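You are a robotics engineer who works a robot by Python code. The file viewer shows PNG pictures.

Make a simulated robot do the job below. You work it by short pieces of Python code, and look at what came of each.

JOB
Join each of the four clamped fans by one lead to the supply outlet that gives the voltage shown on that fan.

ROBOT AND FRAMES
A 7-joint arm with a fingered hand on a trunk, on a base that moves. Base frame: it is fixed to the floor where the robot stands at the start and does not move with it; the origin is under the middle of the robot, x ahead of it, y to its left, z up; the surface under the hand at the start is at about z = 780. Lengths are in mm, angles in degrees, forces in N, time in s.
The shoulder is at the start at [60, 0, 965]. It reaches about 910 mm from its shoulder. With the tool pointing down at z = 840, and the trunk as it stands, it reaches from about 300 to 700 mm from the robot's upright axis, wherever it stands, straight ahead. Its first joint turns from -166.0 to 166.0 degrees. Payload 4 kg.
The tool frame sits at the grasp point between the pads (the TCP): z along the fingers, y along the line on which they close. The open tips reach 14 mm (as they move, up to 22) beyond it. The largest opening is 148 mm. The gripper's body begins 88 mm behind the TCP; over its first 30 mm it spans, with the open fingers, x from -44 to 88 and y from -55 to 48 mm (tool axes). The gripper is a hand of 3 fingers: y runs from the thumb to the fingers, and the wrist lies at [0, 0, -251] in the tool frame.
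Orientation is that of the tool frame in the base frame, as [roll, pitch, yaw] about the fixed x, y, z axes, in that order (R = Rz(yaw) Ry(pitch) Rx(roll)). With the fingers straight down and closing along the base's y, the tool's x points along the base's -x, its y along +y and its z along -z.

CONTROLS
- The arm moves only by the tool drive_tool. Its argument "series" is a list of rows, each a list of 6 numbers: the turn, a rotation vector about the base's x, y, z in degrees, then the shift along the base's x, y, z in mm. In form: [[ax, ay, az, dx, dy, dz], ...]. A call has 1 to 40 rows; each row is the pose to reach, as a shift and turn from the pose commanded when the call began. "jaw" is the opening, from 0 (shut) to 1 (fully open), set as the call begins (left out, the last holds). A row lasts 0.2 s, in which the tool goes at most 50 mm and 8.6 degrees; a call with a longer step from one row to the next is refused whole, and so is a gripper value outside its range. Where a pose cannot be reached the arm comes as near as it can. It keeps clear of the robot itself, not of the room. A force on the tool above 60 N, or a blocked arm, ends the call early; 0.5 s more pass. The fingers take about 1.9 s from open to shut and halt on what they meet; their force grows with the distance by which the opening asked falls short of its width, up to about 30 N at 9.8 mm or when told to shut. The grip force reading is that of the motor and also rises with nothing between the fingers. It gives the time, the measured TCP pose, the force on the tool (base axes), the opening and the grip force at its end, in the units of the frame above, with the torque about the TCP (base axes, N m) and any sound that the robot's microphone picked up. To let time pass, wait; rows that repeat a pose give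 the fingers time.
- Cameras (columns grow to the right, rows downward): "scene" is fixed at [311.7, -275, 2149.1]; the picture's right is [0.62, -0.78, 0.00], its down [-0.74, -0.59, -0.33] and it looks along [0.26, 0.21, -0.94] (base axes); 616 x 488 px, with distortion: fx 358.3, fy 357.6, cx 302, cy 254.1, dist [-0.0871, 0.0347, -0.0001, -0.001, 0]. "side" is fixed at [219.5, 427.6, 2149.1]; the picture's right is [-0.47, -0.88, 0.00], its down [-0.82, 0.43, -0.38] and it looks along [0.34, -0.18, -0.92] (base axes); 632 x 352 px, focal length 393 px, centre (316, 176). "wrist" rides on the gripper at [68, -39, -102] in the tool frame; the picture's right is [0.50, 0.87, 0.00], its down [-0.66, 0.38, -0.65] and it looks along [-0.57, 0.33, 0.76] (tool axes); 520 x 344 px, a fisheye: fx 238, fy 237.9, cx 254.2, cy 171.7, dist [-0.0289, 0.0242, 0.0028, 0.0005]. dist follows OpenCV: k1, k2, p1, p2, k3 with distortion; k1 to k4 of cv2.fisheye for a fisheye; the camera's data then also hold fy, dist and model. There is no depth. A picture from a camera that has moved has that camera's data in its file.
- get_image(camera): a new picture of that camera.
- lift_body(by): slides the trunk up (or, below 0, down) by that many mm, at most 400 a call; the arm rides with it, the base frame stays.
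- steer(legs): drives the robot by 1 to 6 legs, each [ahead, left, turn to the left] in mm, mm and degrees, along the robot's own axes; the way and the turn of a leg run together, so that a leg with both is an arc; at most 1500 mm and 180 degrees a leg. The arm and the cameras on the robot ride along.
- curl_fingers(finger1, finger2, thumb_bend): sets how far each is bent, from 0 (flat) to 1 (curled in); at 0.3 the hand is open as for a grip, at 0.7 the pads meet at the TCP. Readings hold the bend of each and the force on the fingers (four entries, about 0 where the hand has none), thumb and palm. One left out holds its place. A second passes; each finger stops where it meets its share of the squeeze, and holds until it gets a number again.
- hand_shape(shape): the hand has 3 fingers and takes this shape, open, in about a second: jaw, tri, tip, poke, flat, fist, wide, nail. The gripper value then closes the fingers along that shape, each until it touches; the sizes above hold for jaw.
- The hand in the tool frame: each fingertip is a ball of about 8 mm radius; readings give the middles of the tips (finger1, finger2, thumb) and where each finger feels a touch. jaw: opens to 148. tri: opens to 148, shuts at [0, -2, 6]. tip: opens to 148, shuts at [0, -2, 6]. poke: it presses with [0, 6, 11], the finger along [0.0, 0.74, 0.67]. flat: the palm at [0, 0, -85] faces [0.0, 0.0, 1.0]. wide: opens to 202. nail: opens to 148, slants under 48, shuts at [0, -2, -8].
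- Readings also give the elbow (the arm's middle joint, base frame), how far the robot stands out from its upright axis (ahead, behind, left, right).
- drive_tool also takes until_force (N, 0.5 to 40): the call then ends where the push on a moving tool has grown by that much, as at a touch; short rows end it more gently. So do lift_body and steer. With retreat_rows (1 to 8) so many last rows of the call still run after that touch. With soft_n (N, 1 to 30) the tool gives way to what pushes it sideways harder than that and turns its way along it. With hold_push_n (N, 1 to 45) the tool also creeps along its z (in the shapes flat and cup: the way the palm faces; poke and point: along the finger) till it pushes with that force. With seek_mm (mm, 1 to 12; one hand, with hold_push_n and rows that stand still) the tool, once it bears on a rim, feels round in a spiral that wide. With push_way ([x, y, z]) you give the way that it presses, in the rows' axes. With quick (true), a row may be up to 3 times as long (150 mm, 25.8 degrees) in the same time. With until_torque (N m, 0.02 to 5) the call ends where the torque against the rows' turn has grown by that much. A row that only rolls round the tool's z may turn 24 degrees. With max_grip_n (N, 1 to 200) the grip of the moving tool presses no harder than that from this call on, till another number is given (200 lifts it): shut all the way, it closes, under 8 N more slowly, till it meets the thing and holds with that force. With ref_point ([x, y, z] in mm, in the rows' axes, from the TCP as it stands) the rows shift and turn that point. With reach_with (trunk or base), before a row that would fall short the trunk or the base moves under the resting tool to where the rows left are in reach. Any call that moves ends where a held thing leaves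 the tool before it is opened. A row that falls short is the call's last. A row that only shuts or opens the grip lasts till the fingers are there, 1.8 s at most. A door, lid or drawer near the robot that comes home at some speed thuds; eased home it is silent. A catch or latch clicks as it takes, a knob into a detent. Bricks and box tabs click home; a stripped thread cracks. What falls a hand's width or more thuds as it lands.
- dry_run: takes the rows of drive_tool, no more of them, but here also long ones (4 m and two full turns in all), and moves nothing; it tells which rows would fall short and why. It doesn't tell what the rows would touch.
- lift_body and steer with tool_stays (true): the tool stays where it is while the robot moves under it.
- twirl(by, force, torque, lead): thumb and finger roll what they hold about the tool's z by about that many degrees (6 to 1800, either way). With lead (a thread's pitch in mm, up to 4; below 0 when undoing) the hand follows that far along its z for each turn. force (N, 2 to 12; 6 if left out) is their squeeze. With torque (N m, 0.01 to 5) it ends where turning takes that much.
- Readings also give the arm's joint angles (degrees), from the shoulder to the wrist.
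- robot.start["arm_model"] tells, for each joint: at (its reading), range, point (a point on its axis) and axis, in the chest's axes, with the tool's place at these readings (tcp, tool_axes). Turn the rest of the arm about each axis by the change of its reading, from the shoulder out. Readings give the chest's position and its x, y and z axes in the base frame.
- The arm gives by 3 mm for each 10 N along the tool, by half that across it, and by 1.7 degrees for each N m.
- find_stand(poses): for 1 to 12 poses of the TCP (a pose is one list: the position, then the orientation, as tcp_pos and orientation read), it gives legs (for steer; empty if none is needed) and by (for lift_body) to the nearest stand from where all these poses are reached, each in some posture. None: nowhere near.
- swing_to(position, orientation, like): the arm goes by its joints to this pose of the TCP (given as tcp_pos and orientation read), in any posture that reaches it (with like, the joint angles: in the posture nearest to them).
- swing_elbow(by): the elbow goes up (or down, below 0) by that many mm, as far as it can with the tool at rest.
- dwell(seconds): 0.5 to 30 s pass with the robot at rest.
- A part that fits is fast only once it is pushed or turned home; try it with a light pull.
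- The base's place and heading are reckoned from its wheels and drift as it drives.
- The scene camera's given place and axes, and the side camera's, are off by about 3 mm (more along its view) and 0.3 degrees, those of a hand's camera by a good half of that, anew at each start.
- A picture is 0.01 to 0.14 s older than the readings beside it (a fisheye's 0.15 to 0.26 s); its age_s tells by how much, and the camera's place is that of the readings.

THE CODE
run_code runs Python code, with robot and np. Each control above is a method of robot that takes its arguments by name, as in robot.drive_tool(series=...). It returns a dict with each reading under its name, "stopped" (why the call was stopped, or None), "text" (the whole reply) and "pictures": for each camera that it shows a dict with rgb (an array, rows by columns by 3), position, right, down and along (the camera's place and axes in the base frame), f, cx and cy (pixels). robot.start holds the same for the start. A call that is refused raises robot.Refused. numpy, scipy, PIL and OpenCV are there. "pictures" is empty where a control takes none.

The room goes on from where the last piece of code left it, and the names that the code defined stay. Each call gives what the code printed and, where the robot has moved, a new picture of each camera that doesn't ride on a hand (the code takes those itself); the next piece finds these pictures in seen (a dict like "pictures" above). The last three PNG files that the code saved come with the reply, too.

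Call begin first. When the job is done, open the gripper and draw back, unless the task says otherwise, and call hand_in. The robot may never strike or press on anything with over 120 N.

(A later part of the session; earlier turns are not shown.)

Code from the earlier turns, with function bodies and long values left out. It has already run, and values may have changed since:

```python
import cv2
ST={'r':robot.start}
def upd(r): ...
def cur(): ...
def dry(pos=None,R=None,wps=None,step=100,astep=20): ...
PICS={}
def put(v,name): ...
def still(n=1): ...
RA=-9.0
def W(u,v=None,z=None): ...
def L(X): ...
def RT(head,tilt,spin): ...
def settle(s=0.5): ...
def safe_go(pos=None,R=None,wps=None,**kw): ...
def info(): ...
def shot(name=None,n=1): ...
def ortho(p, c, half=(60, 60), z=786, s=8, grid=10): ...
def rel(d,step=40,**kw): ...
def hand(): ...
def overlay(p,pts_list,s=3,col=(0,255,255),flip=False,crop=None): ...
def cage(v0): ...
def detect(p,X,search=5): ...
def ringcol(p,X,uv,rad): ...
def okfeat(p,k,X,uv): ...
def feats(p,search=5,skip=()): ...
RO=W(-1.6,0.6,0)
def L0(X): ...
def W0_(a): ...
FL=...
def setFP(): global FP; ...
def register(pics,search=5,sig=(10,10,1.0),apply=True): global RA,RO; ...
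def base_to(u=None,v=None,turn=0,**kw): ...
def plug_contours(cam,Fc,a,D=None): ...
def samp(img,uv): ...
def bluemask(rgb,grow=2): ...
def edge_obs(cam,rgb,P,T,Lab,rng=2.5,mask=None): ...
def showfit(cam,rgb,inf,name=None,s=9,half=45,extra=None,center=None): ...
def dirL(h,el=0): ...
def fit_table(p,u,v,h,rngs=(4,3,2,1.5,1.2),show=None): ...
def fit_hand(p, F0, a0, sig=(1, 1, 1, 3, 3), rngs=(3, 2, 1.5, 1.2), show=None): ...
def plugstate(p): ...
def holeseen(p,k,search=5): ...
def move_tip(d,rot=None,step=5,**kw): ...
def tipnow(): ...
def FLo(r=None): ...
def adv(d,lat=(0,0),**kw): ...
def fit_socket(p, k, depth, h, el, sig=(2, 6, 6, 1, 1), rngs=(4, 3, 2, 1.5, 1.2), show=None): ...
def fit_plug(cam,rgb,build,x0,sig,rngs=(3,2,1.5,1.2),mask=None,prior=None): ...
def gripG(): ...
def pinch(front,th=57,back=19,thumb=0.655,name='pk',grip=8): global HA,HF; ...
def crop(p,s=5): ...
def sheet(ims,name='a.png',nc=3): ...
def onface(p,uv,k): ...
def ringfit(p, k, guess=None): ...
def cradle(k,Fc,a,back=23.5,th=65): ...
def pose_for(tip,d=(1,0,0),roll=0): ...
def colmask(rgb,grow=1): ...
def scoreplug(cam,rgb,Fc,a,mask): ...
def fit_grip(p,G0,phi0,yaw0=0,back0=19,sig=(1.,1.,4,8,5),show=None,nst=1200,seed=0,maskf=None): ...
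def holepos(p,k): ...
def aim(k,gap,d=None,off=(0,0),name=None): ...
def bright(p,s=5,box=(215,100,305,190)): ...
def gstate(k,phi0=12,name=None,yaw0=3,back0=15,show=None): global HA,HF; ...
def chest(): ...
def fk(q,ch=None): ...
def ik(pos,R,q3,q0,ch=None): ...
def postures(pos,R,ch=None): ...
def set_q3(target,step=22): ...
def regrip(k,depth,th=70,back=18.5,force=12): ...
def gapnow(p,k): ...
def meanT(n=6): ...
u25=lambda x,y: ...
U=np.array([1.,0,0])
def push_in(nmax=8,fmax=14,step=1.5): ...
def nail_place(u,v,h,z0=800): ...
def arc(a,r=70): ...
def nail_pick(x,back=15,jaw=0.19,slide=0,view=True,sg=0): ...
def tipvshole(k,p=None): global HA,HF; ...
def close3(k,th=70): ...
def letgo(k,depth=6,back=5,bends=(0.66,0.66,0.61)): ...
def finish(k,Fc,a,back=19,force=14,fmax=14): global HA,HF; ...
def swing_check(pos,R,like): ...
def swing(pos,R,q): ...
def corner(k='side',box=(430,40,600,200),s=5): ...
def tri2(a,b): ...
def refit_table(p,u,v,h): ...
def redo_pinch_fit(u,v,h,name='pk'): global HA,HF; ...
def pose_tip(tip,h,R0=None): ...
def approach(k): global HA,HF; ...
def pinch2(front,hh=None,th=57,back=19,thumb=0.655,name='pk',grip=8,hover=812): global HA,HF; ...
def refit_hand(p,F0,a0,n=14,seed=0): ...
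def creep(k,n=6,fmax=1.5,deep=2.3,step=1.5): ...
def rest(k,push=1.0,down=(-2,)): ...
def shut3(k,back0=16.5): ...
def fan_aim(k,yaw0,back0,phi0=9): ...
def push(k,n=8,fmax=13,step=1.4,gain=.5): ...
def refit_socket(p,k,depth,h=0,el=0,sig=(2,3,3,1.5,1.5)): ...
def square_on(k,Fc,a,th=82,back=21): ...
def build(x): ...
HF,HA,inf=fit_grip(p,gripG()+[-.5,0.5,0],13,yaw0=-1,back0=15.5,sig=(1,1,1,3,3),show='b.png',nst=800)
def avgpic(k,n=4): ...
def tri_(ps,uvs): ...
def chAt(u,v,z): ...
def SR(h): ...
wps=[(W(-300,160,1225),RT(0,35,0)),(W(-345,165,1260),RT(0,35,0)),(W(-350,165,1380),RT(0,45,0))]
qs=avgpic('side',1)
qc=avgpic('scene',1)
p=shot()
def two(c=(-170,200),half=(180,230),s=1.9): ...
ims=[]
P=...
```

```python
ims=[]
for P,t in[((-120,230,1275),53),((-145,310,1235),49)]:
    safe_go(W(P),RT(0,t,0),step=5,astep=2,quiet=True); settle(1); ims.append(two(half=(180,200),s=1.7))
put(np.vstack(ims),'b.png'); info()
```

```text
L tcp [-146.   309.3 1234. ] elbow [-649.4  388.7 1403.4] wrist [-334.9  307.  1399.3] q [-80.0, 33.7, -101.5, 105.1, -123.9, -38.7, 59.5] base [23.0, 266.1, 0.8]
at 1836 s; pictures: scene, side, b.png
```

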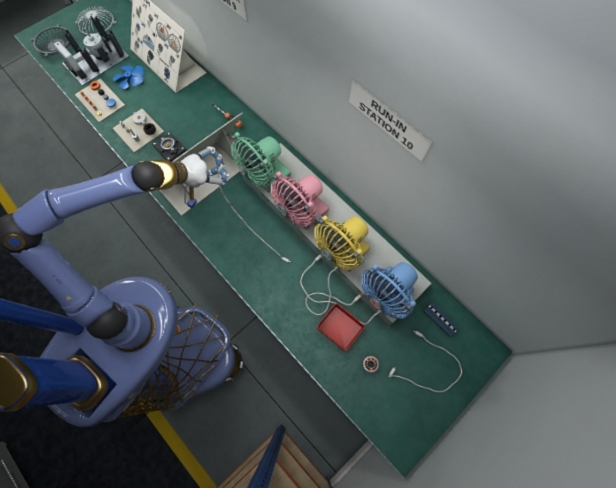

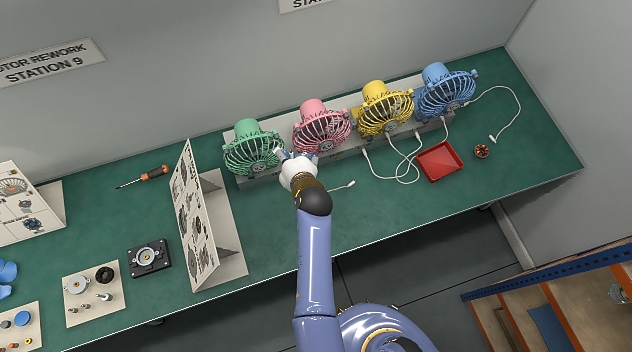

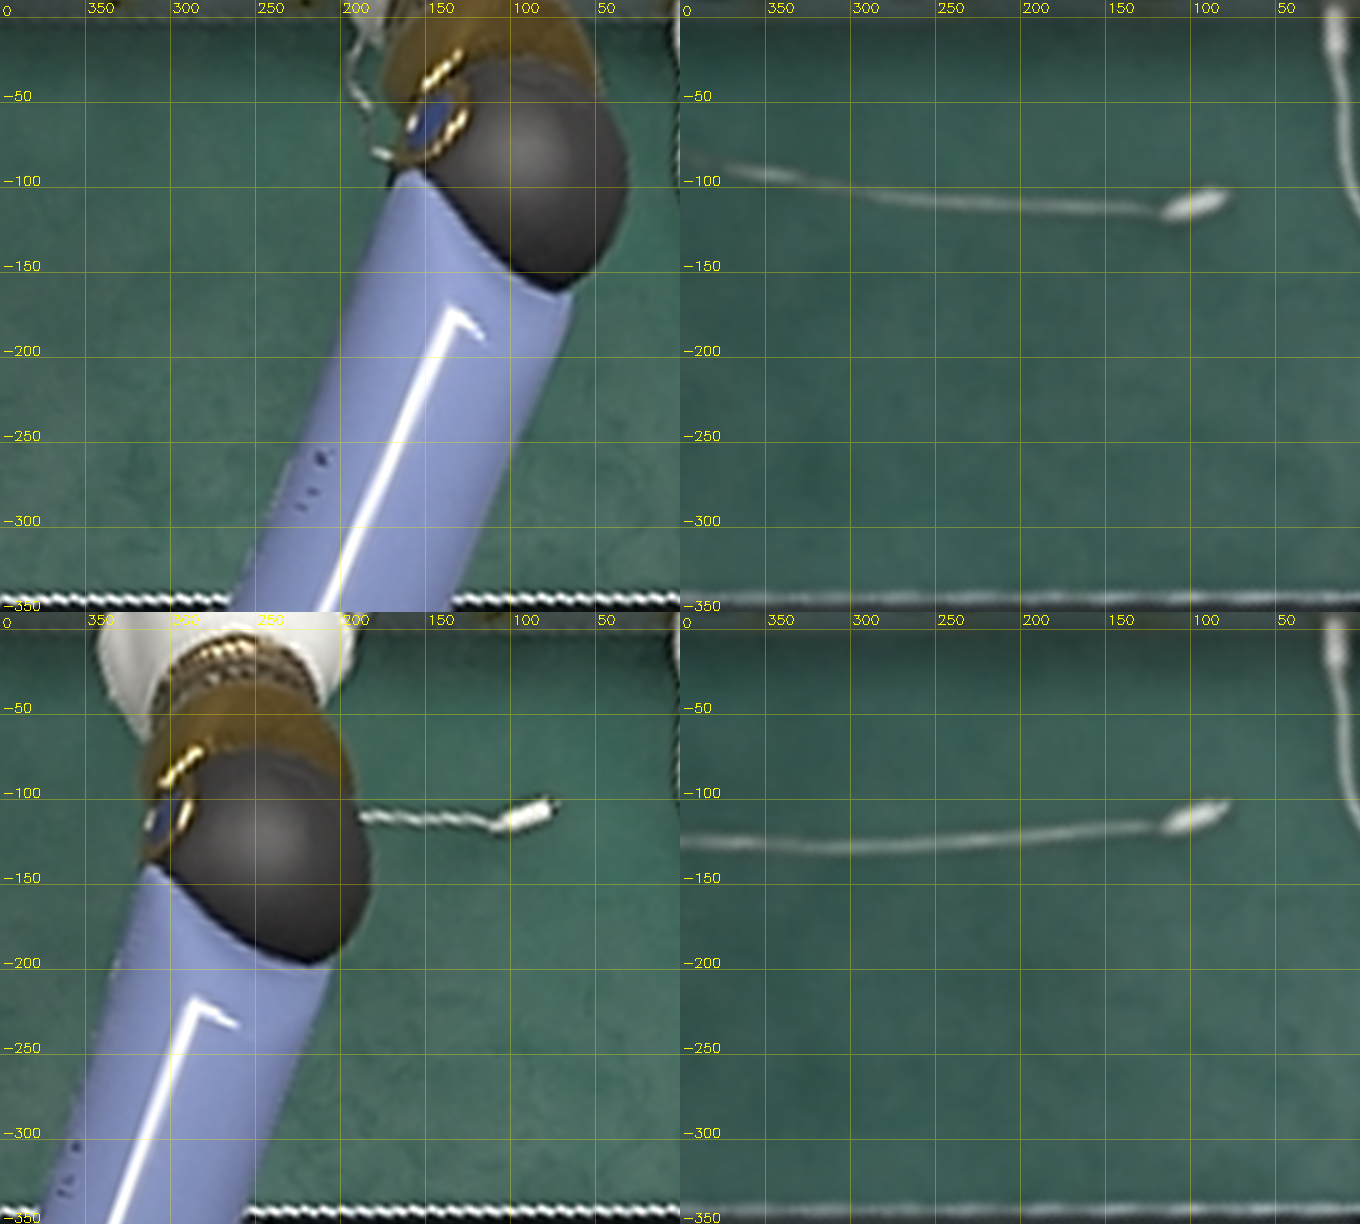

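```python
ims=[]
safe_go(wps=[(W(-205,320,1170),RT(0,40,0))],step=6,astep=2,quiet=True); settle(.5); ims.append(two(c=(-170,260),half=(180,230),s=1.5))
safe_go(wps=[(W(-265,365,1060),RT(0,25,0))],step=6,astep=2,quiet=True); settle(.5); ims.append(two(c=(-170,260),half=(180,230),s=1.5))
put(np.vstack(ims),'b.png'); info()
```

```text
L tcp [-265.7  366.7 1060.1] elbow [-677.6  430.8 1375.2] wrist [-371.   366.4 1288. ] q [-87.3, 40.9, -93.7, 120.6, -125.8, -46.1, 67.8] base [23.0, 266.1, 0.8]
at 1846 s; pictures: scene, side, b.png
```

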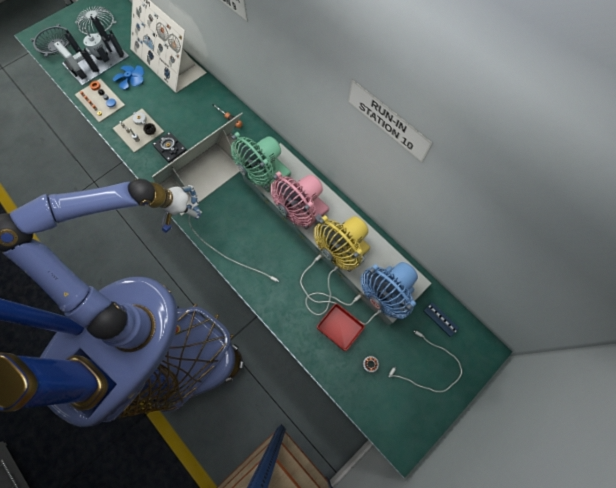

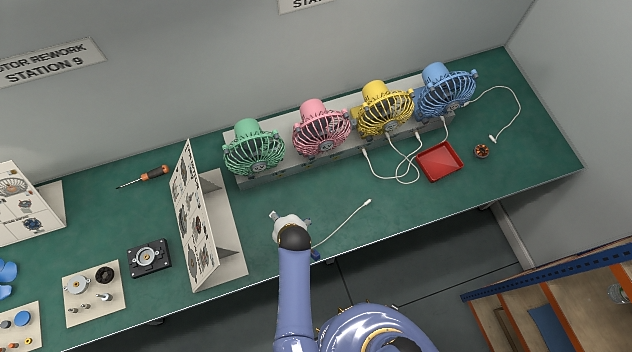

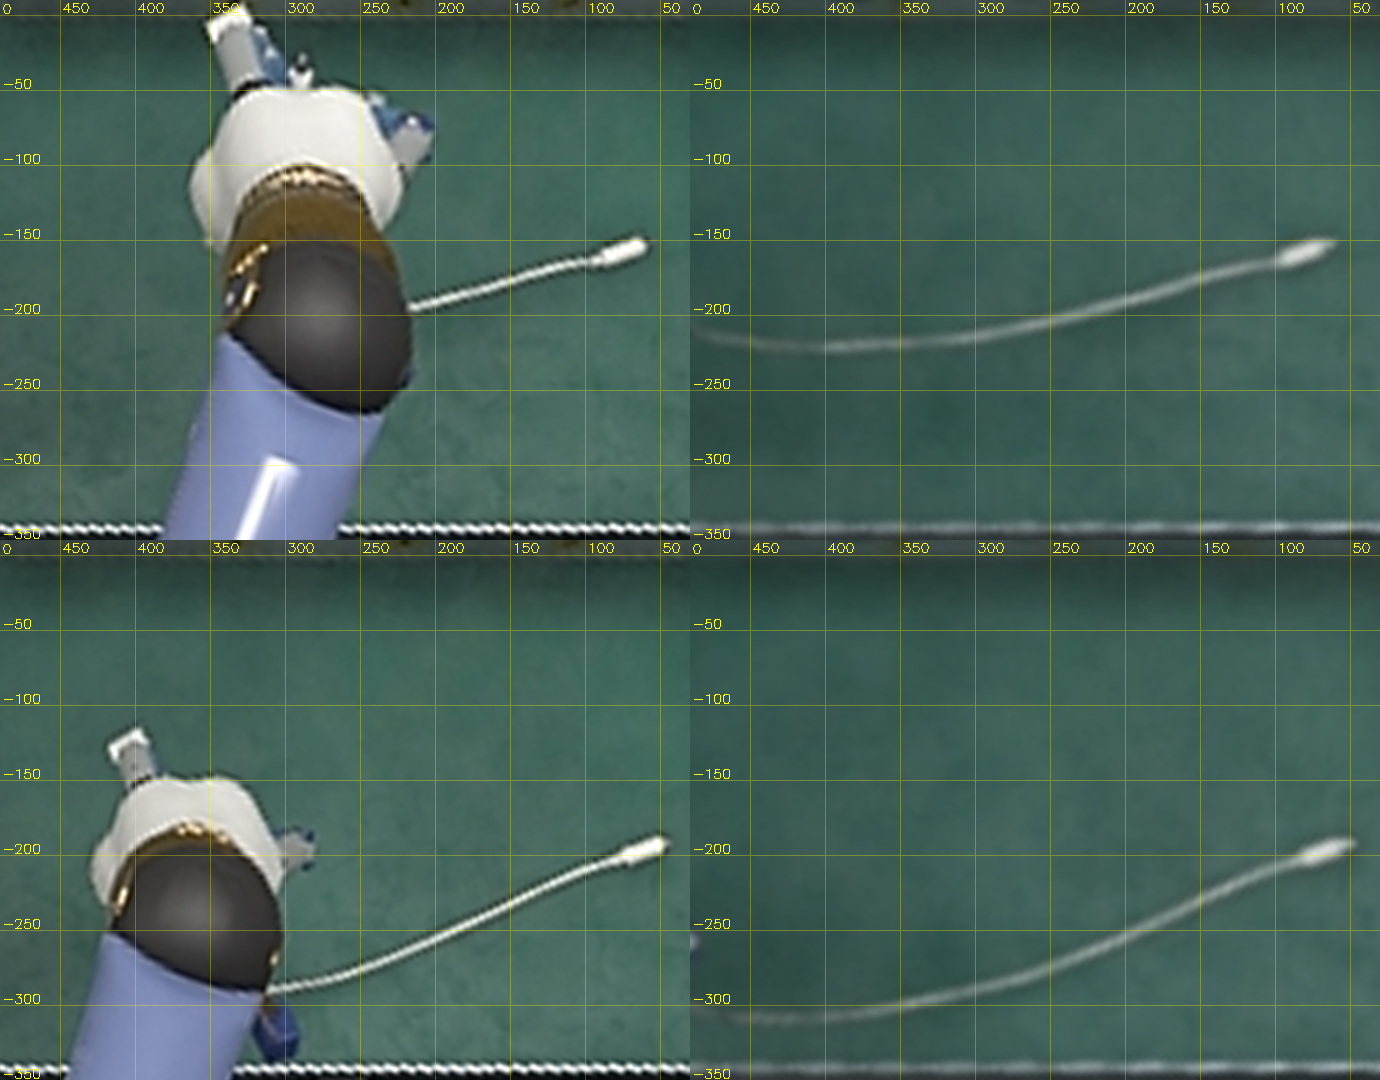

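```python
ims=[]
safe_go(wps=[(W(-240,415,950),RT(10,10,0))],step=6,astep=2,quiet=True); settle(.5); ims.append(two(c=(-170,260),half=(180,230),s=1.5))
safe_go(wps=[(W(-190,440,860),RT(20,0,0)),(W(-135,440,815),RT(20,0,0))],step=6,astep=2,quiet=True); settle(.5); ims.append(two(c=(-170,260),half=(180,230),s=1.5))
put(np.vstack(ims),'b.png'); info(); hand()
p=shot(); put(cv2.resize(p['rgb'],None,fx=2,fy=2,interpolation=cv2.INTER_CUBIC),'a.png')
```

```text
L tcp [-135.8  440.4  815.8] elbow [-441.4  432.4 1177.5] wrist [-134.8  441.3 1066.8] q [-37.9, 76.5, -54.5, 62.8, -120.8, -67.0, 65.6] base [23.0, 266.1, 0.8]
tips [[12.9, 5.7, -8.6], [-12.4, 6.2, -9.0], [-0.3, -16.0, -9.4]] bend [0.73, 0.73, 0.59] ff [2.8, 2.9, 0.1, 0.1, 5.0, 0.0] gf 5.0 F [-1.0, 0.1, 0.3] touch [[9.8, 0.1, -5.8], [-11.1, -0.4, -6.8], [-1.3, -10.4, -8.9]]
at 1857 s; pictures: scene, side, b.png, a.png
```

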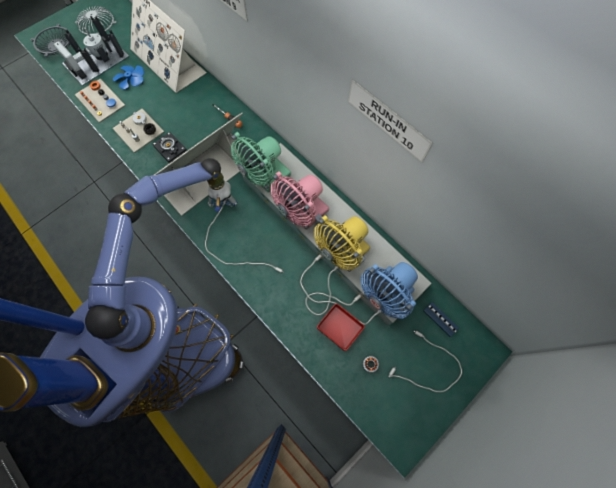

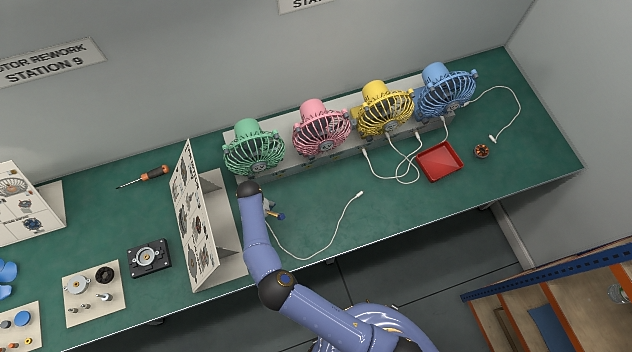

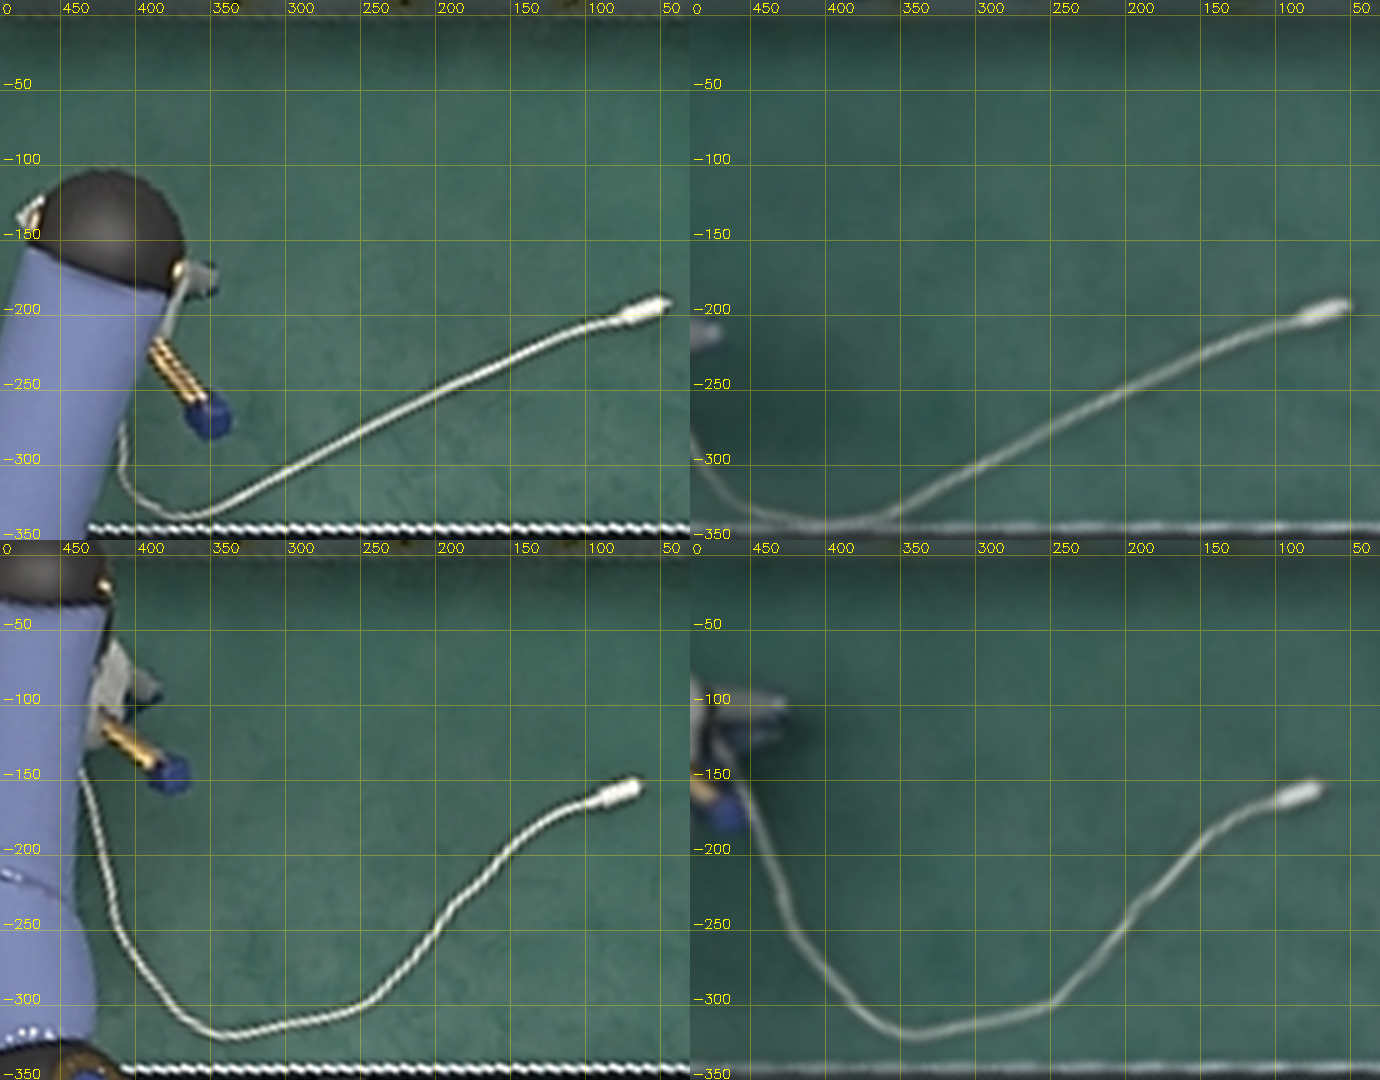

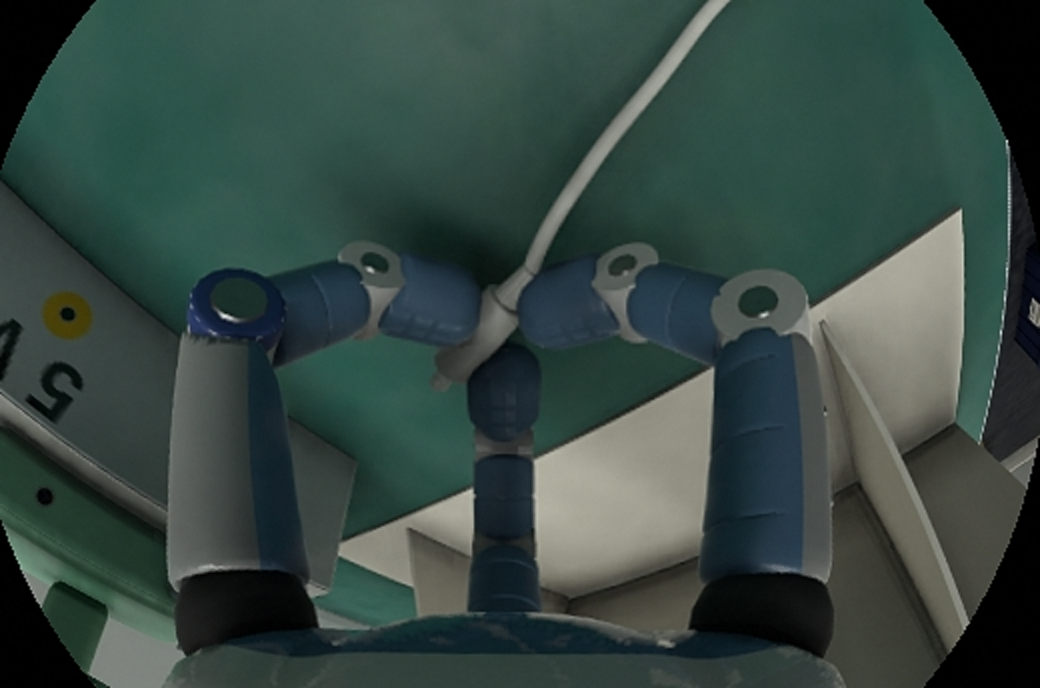

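```python
safe_go(wps=[(W(-140,385,808),RT(5,0,0)),(W(-135,350,804),RT(0,0,0))],step=6,astep=3,quiet=True)
nail_place(-113,342,0); upd(robot.drive_tool(series=still(4),jaw=0.4)); rel([-15,0,15],step=8,quiet=True); settle(1)
p=shot(n=2); register([p],search=12); p=shot(n=2)
put(ortho(p,(-120,340),(70,80),z=786,s=5),'a.png'); put(two(c=(-170,260),half=(180,230),s=1.5),'b.png'); info()
```

```text
True [-112.2  347.2  780.7]
reg ['o5', 'jG'] [-1.92, -2.65, 1.13] res med/max 0.26 0.36
L tcp [-125.3  351.8  842.9] elbow [-422.8  418.4 1203.2] wrist [-125.7  351.8 1093.9] q [-33.8, 72.1, -58.0, 72.7, -118.8, -67.0, 71.5] base [23.0, 266.1, 0.8]
at 1874 s; pictures: scene, side, a.png, b.png
```

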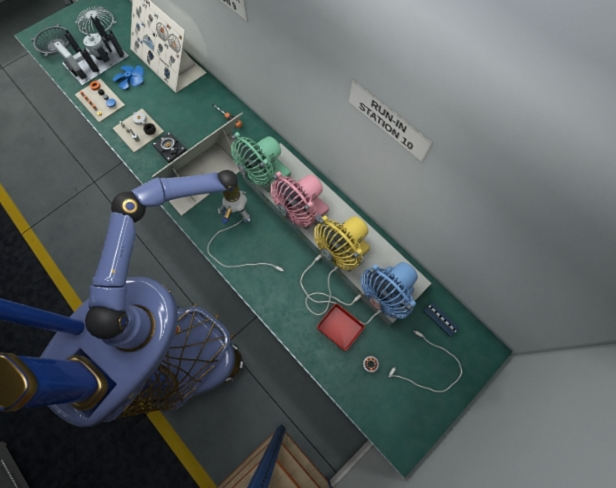

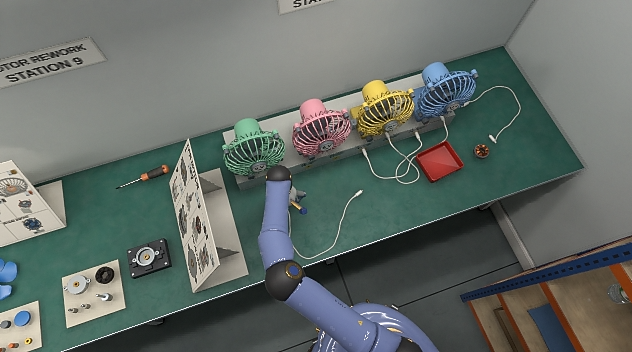

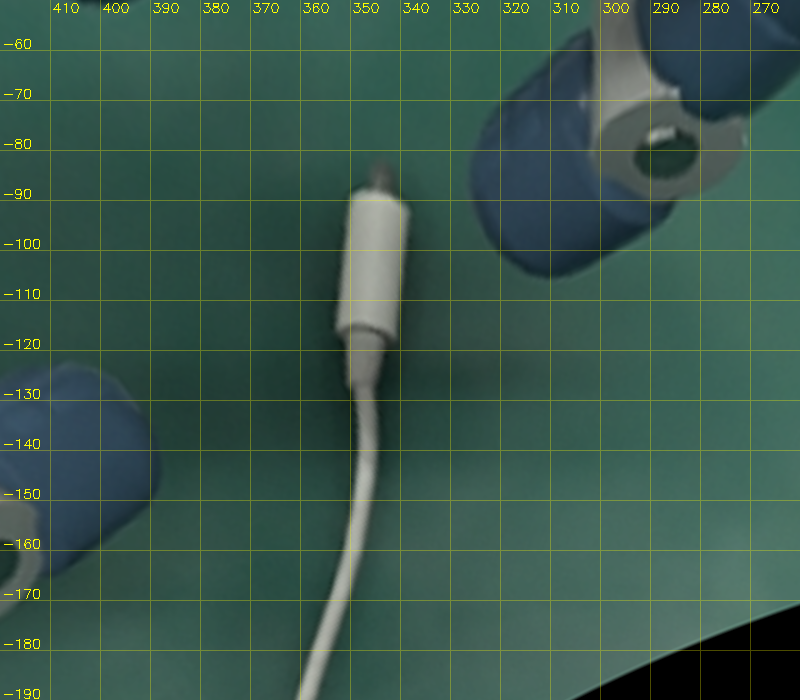

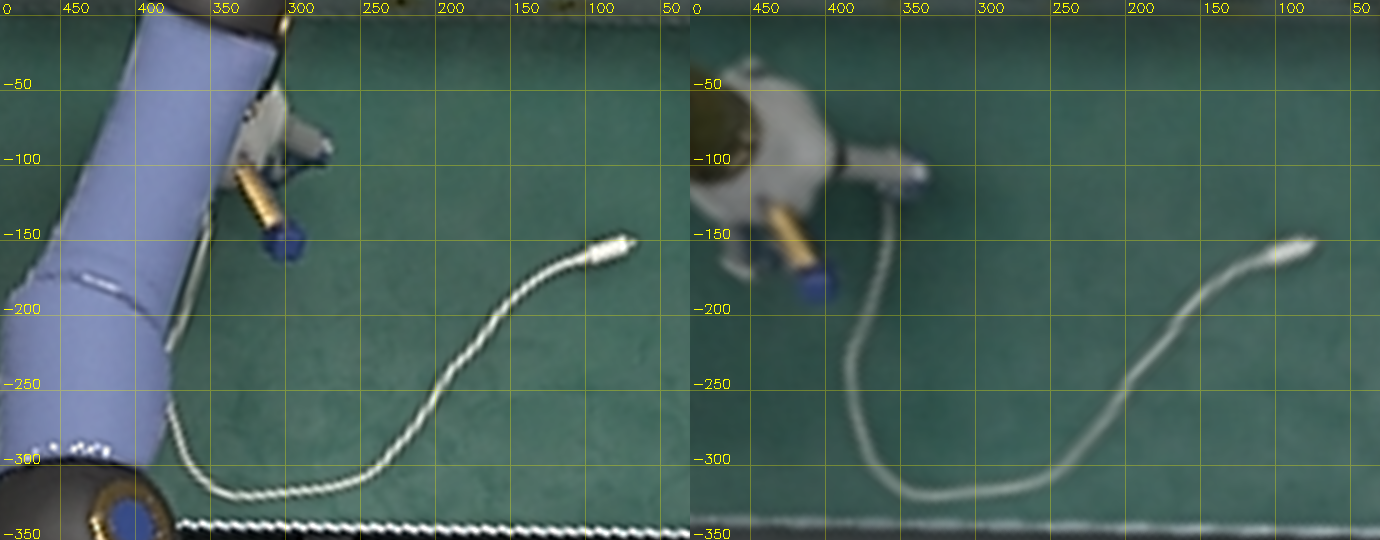

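```python
x,inf=refit_table(p,-92,344,-5)
safe_go(W(-200,345,900),RT(0,0,0),step=15,quiet=True)
upd(robot.hand_shape(shape='jaw')); upd(robot.drive_tool(series=still(5),jaw=0.4,max_grip_n=12))
r=base_to(u=-798,v=350,tool_stays=True); r=upd(robot.lift_body(by=-135,tool_stays=True)); info()
safe_go(wps=[(W(-200,320,900),RT(0,25,-45)),(W(-190,290,880),RT(0,62,-90))],step=15,astep=6); settle(); info()
p=shot('R1',n=3); put(cv2.resize(p['rgb'],None,fx=2,fy=2,interpolation=cv2.INTER_CUBIC),'a.png'); register([p],search=12,sig=(10,10,2))
```

```text
refit [-92.1 344.2  -5.8] 69 0.2
t 1883.5 pos [580.4, 315.3, 899.3] ori [179.9, -0.2, 172.2] F [-0.2, 0.1, 0.1] w 59.7 gf 0.2 stop: None
base L [-797.5  348.6    0. ] 0.9
L tcp [-196.6  342.5  899.5] elbow [-488.8  487.2 1174.8] wrist [-195.7  342.5 1150.5] q [-25.6, 53.7, -68.2, 75.6, -130.8, -82.0, 58.7] base [-12.6, 402.8, 0.9]
t 1890.2 pos [580.1, 262.0, 881.5] ori [-118.1, -0.1, -97.5] F [-0.4, 0.4, 0.2] w 59.7 gf 0.2 stop: None
L tcp [-191.   289.6  881.5] elbow [-538.4  474.6 1231.8] wrist [-412.4  288.5  999.7] q [-30.2, 39.9, -59.2, 132.3, -33.1, -52.4, -132.5] base [-12.6, 402.8, 0.9]
reg ['o5', 'jG'] [7.8, 3.73, 0.27] res med/max 0.15 0.5
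at 1891 s; pictures: scene, side, a.png
```

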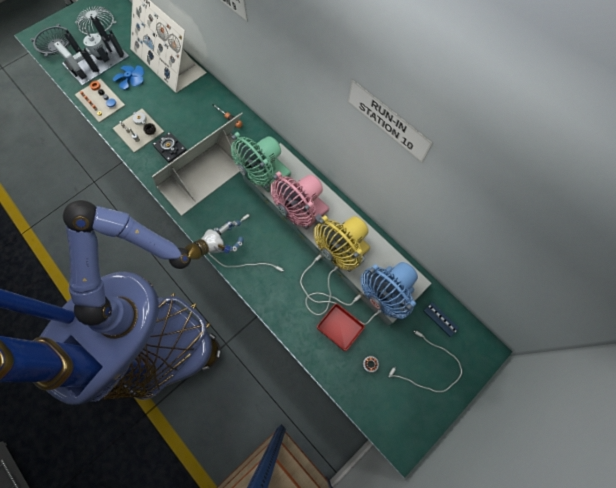

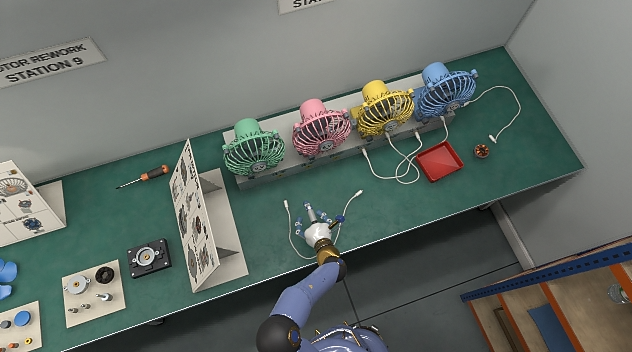

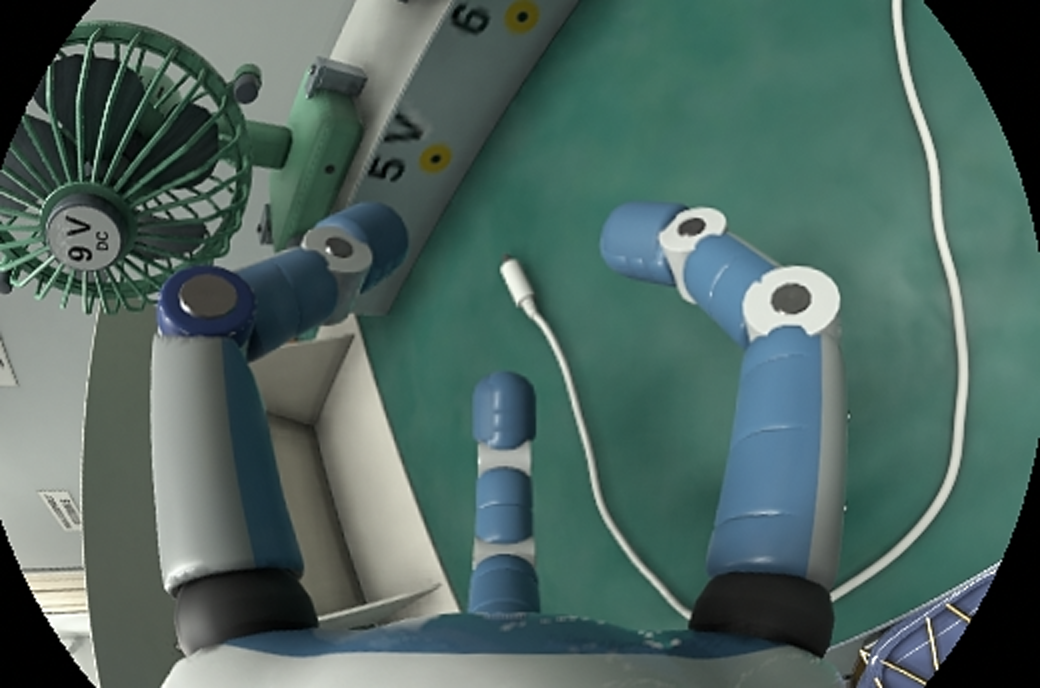

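```python
r=upd(robot.swing_elbow(by=-140)); info()
safe_go(W(-150,150,870),RT(0,65,-90),step=20,astep=6,quiet=True); settle(); pa=shot('R2',n=3); info()
safe_go(W(-150,300,860),RT(0,65,-90),step=20,astep=6,quiet=True); settle(); pb=shot('R3',n=3); info()
register([PICS['R1'],pa,pb],search=12,sig=(10,10,2)); print(RO,RA); register([PICS['R1'],pa,pb],search=5,sig=(10,10,2)); print(RO,RA)
put(cv2.resize(np.hstack([pa['rgb'],pb['rgb']]),None,fx=1.5,fy=1.5,interpolation=cv2.INTER_CUBIC),'a.png')
```

```text
L tcp [-198.4  287.   881.8] elbow [-515.4  580.2 1094.4] wrist [-419.6  287.5 1000.4] q [-43.1, 70.9, -83.4, 132.2, -35.0, -71.7, -100.4] base [-12.6, 402.8, 0.9]
L tcp [-149.6  149.   868.8] elbow [-431.3  459.5 1062.2] wrist [-376.9  149.9  975.3] q [-16.1, 75.2, -77.9, 113.7, -32.5, -79.7, -103.6] base [-12.6, 402.8, 0.9]
L tcp [-149.4  298.5  858.7] elbow [-505.2  575.6 1073.2] wrist [-376.9  297.9  964.8] q [-40.7, 73.6, -76.7, 124.3, -26.2, -66.3, -101.9] base [-12.6, 402.8, 0.9]
reg ['o5', 'jG', 'o6', 'o9', 'jP', 'jG', 'o5', 'jG'] [-3.64, -0.7, -0.95] res med/max 0.25 0.98
[733.1 -47.8   0. ] -8.4617332468942
reg ['o5', 'jG', 'o5', 'o6', 'o9', 'jP', 'jG', 'o5', 'jG'] [0.0, 0.05, -0.01] res med/max 0.26 0.96
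[733.1 -47.7   0. ] -8.467176766887668
at 1897 s; pictures: scene, side, a.png
```

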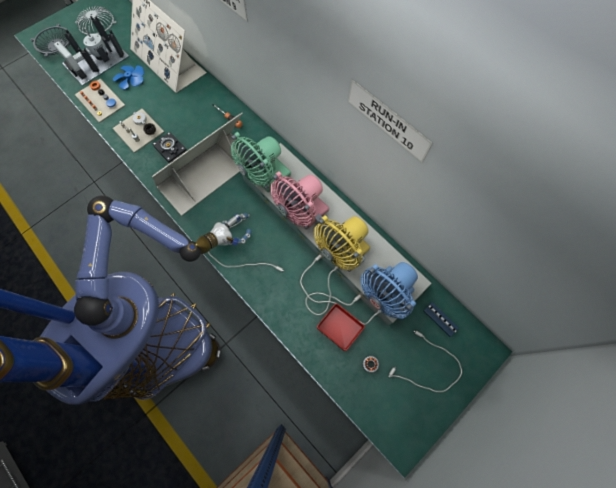

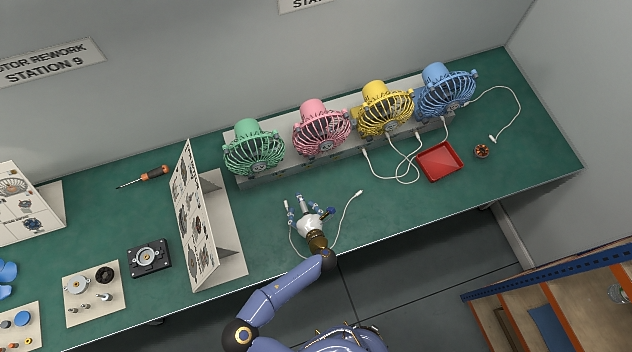

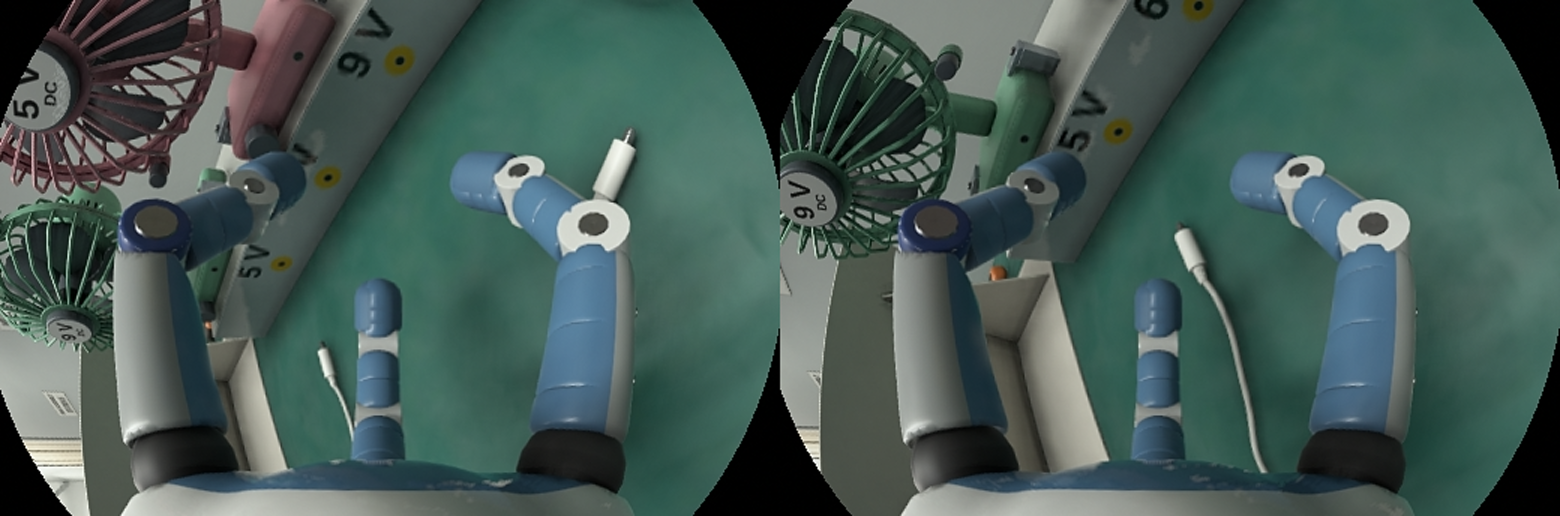

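```python
r=base_to(v=255,tool_stays=True); info()
safe_go(W(-150,255,860),RT(0,62,-90),step=20,astep=6,quiet=True); settle(); pa=shot(n=3)
safe_go(W(-135,335,840),RT(-5,57,-90),step=20,astep=6,quiet=True); settle(); pb=shot(n=3); info()
register([pa,pb],search=10,sig=(10,10,.5)); p=shot(n=2); x,inf=refit_table(p,-95,344,-5); put(ortho(p,(-120,340),(70,80),z=786,s=5),'a.png')
```

```text
t 1899.2 pos [628.3, 270.3, 857.7] ori [-115.0, 0.0, -97.4] F [0.2, 1.1, 0.3] w 59.7 gf 0.1 stop: None
base L [-804.6  259.3    0. ] 0.7
L tcp [-150.4  299.1  857.7] elbow [-564.6  537.7 1075.1] wrist [-377.9  294.9  963.8] q [-53.4, 73.1, -76.6, 124.9, -23.9, -55.3, -98.2] base [-24.6, 327.2, 0.7]
L tcp [-135.1  334.6  838.1] elbow [-586.5  539.5 1097. ] wrist [-344.6  354.6  974.8] q [-56.4, 68.2, -73.0, 116.2, -37.0, -35.1, -86.3] base [-24.6, 327.2, 0.7]
reg ['o6', 'o5', 'jG'] [-1.76, -1.79, 0.1] res med/max 0.54 0.7
refit [-94.5 341.8  -5.4] 69 0.21
at 1903 s; pictures: scene, side, a.png
```

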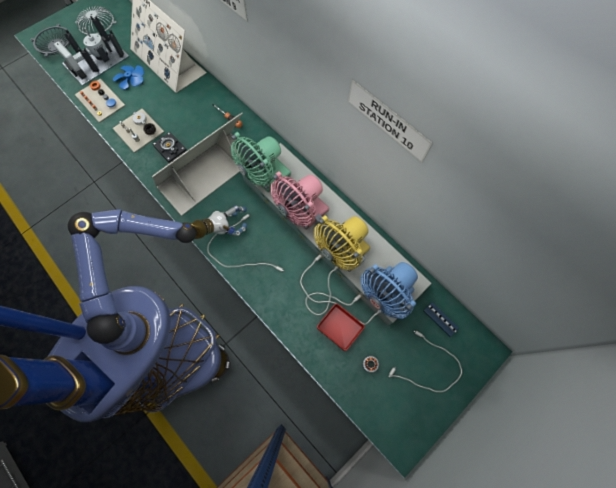

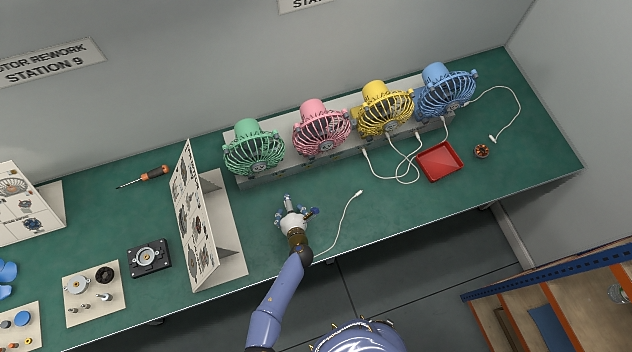

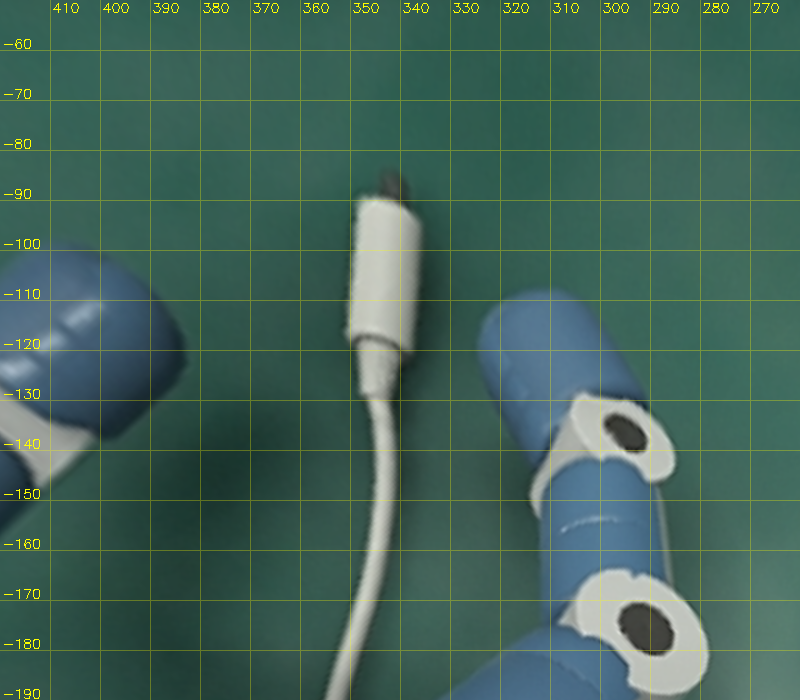

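```python
k='o5'
def pinch_go(x,k,hh=None):
    pinch2(tuple(x),hh)
    t,a=plugstate(PICS['pk2']); ff=ST['r']['finger forces']
    if min(ff[:2])>0.5 and abs(a[2])<0.3:
        T2,R2=pose_tip((-14,FL[k][1],808.5),0)
        safe_go(T2,R2,step=12,astep=5,quiet=True); settle(); hand()
        im,t,f,h=tipvshole(k); put(im,'b.png')
pinch_go(x,k)
```

```text
table fit: front [-94.1, 342.3, -5.2] 62 0.18
corr [-0.2  0.6  0. ]
tips [[18.6, 11.1, 5.6], [-19.6, 11.1, 5.5], [-0.4, -18.2, 5.7]] bend [0.62, 0.62, 0.65] ff [2.0, 0.6, 0.1, 0.0, 0.0, 0.0] gf 1.9 F [0.2, -0.7, 2.4] touch [[22.2, 18.2, 10.7], [-23.4, 18.7, 11.0], None]
tips [[10.8, 7.1, 7.0], [-11.9, 7.1, 6.7], [-0.4, -18.2, 5.7]] bend [0.66, 0.66, 0.65] ff [3.9, 3.8, 0.2, 0.1, 0.1, 0.0] gf 3.8 F [-1.3, -0.8, 3.4] touch [[8.3, 9.4, 8.6], [-8.9, 9.9, 9.6], None]
[-114.7  333.1  788.2 -112.8  355.8  788.4]
refit [-93.9 341.7  -5.3] 46 0.16
tips [[11.3, 9.3, 7.7], [-12.3, 9.0, 7.5], [-0.4, -18.2, 5.7]] bend [0.66, 0.65, 0.65] ff [2.6, 2.6, 0.0, 0.0, 0.0, 0.1] gf 2.8 F [0.0, -1.0, -0.7] touch [[4.8, 10.2, 10.0], [-6.4, 9.4, 7.2], None]
hand fit [0.4, 1.8, 0.1, 1.9, 0.7] 43 0.16 F [ 0.2  1.5 24.3] a [-0.013, -0.517, 0.856]
(array([-89.4, 343. , 803.3]), array([ 1. , -0.1, -0. ]))
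tips [[11.3, 9.3, 7.7], [-12.3, 9.0, 7.5], [-0.4, -18.2, 5.7]] bend [0.66, 0.65, 0.65] ff [2.5, 2.6, 0.1, 0.1, 0.0, 0.0] gf 2.3 F [0.7, -0.2, -0.1] touch [[4.3, 10.3, 9.0], [-6.2, 10.0, 7.4], None]
hand fit [-0.0, 0.2, 0.1, 0.1, -0.1] 44 0.18 F [ 0.3  1.7 24.4] a [-0.012, -0.516, 0.857]
   tip [-15.6 329.8 809.5] dir [99.9  0.1 -3.4] tip on face [  0.  341.  792.7] hole [  0.  331.9 807.6] F [-0.2  0.1  0. ]
at 1919 s; pictures: scene, side, a.png, b.png
```

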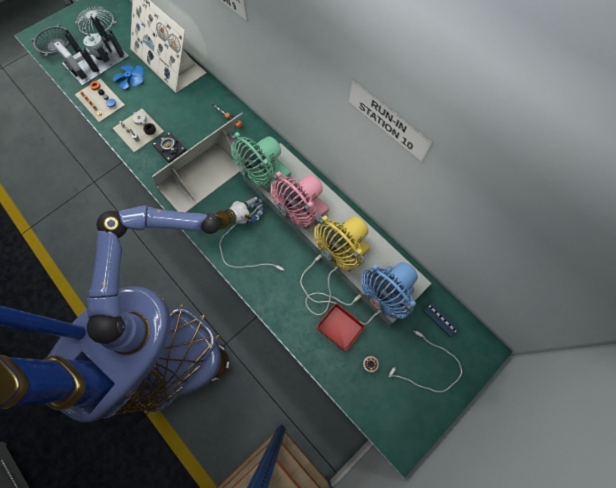

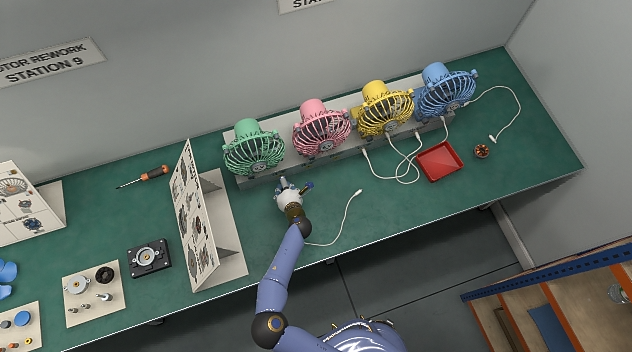

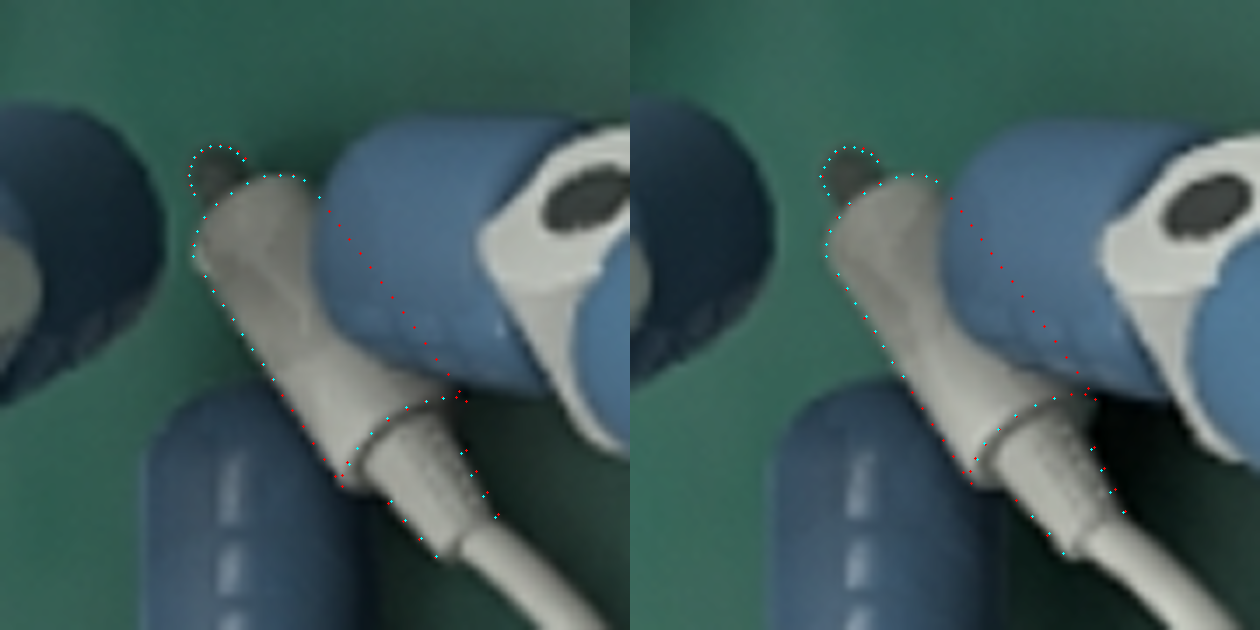

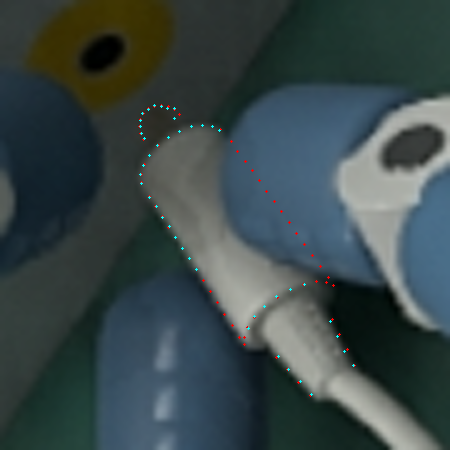

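```python
aim(k,7,U); p=shot(n=2); HF,HA,inf=fit_hand(p,HF,HA)
aim(k,3.5)
creep(k,n=7,fmax=1.5,deep=2.3); hand()
```

```text
tip [-15.6 329.8 809.5] dir [99.9  0.1 -3.4] hole [  0.  331.9 807.5] move [ 8.6  2.1 -2. ] rot [ 0.  -2.  -0.1]
hand fit [-0.1, 0.0, 0.1, -0.1, 0.4] 44 0.19 F [ 0.1  1.7 24.5] a [-0.018, -0.517, 0.856]
tip [ -5.7 333.3 807.3] dir [100.    0.9   0.2] hole [  0.  331.8 807.7] move [ 2.2 -1.5  0.4] rot [0. 0. 0.]
hand fit [-0.1, 0.0, 0.3, -0.7, -0.5] 43 0.19 F [ 0.1  1.6 24.7] a [-0.01, -0.529, 0.849]
   tip [ -3.6 332.3 807.4] dir [100.   -0.    1.6] tip on face [  0.  334.8 803.8] hole [  0.  333.1 807.5] F [ 0.2  0.1 -0.1]
tip [ -2.2 331.3 807.8] F [-0.3 -0.1 -0.1] tips [ 11.3   9.3   7.7 -12.3   9.    7.5  -0.4 -18.2   5.7] ff [2.7 2.7 0.1]  
hand fit [-0.1, 0.2, 0.1, -0.8, -0.9] 44 0.19 F [ 0.3  1.6 24.7] a [0.005, -0.54, 0.842]
   tip [ -2.2 330.4 808.7] dir [99.9 -1.6  2.9] tip on face [  0.  331.9 806.6] hole [  0.  331.3 808. ] F [-0.3 -0.1 -0.1]
tip [ -1.4 333.  808.4] F [-1.9 -0.5 -0.1] tips [ 11.9  10.2   7.9 -12.3   9.    7.5  -0.4 -18.2   5.7] ff [3.1 2.6 0.1]  
hand fit [0.1, 0.2, -0.2, -4.3, -3.6] 46 0.24 F [ 1.4  0.9 23.7] a [0.068, -0.601, 0.797]
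   tip [ -1.  330.9 810.2] dir [99.1 -7.8 10.4] tip on face [  0.  331.6 809.1] hole [  0.  332.7 807.7] F [-1.9 -0.5 -0.1]
tips [[11.9, 10.2, 7.9], [-12.3, 9.0, 7.5], [-0.4, -18.2, 5.7]] bend [0.66, 0.65, 0.65] ff [3.1, 2.6, 0.0, 0.0, 0.1, 0.1] gf 2.4 F [-1.8, 0.1, 0.8] touch [[5.1, 11.3, 9.4], [-5.8, 10.6, 8.0], None]
at 1923 s; pictures: scene, side, a.png
```

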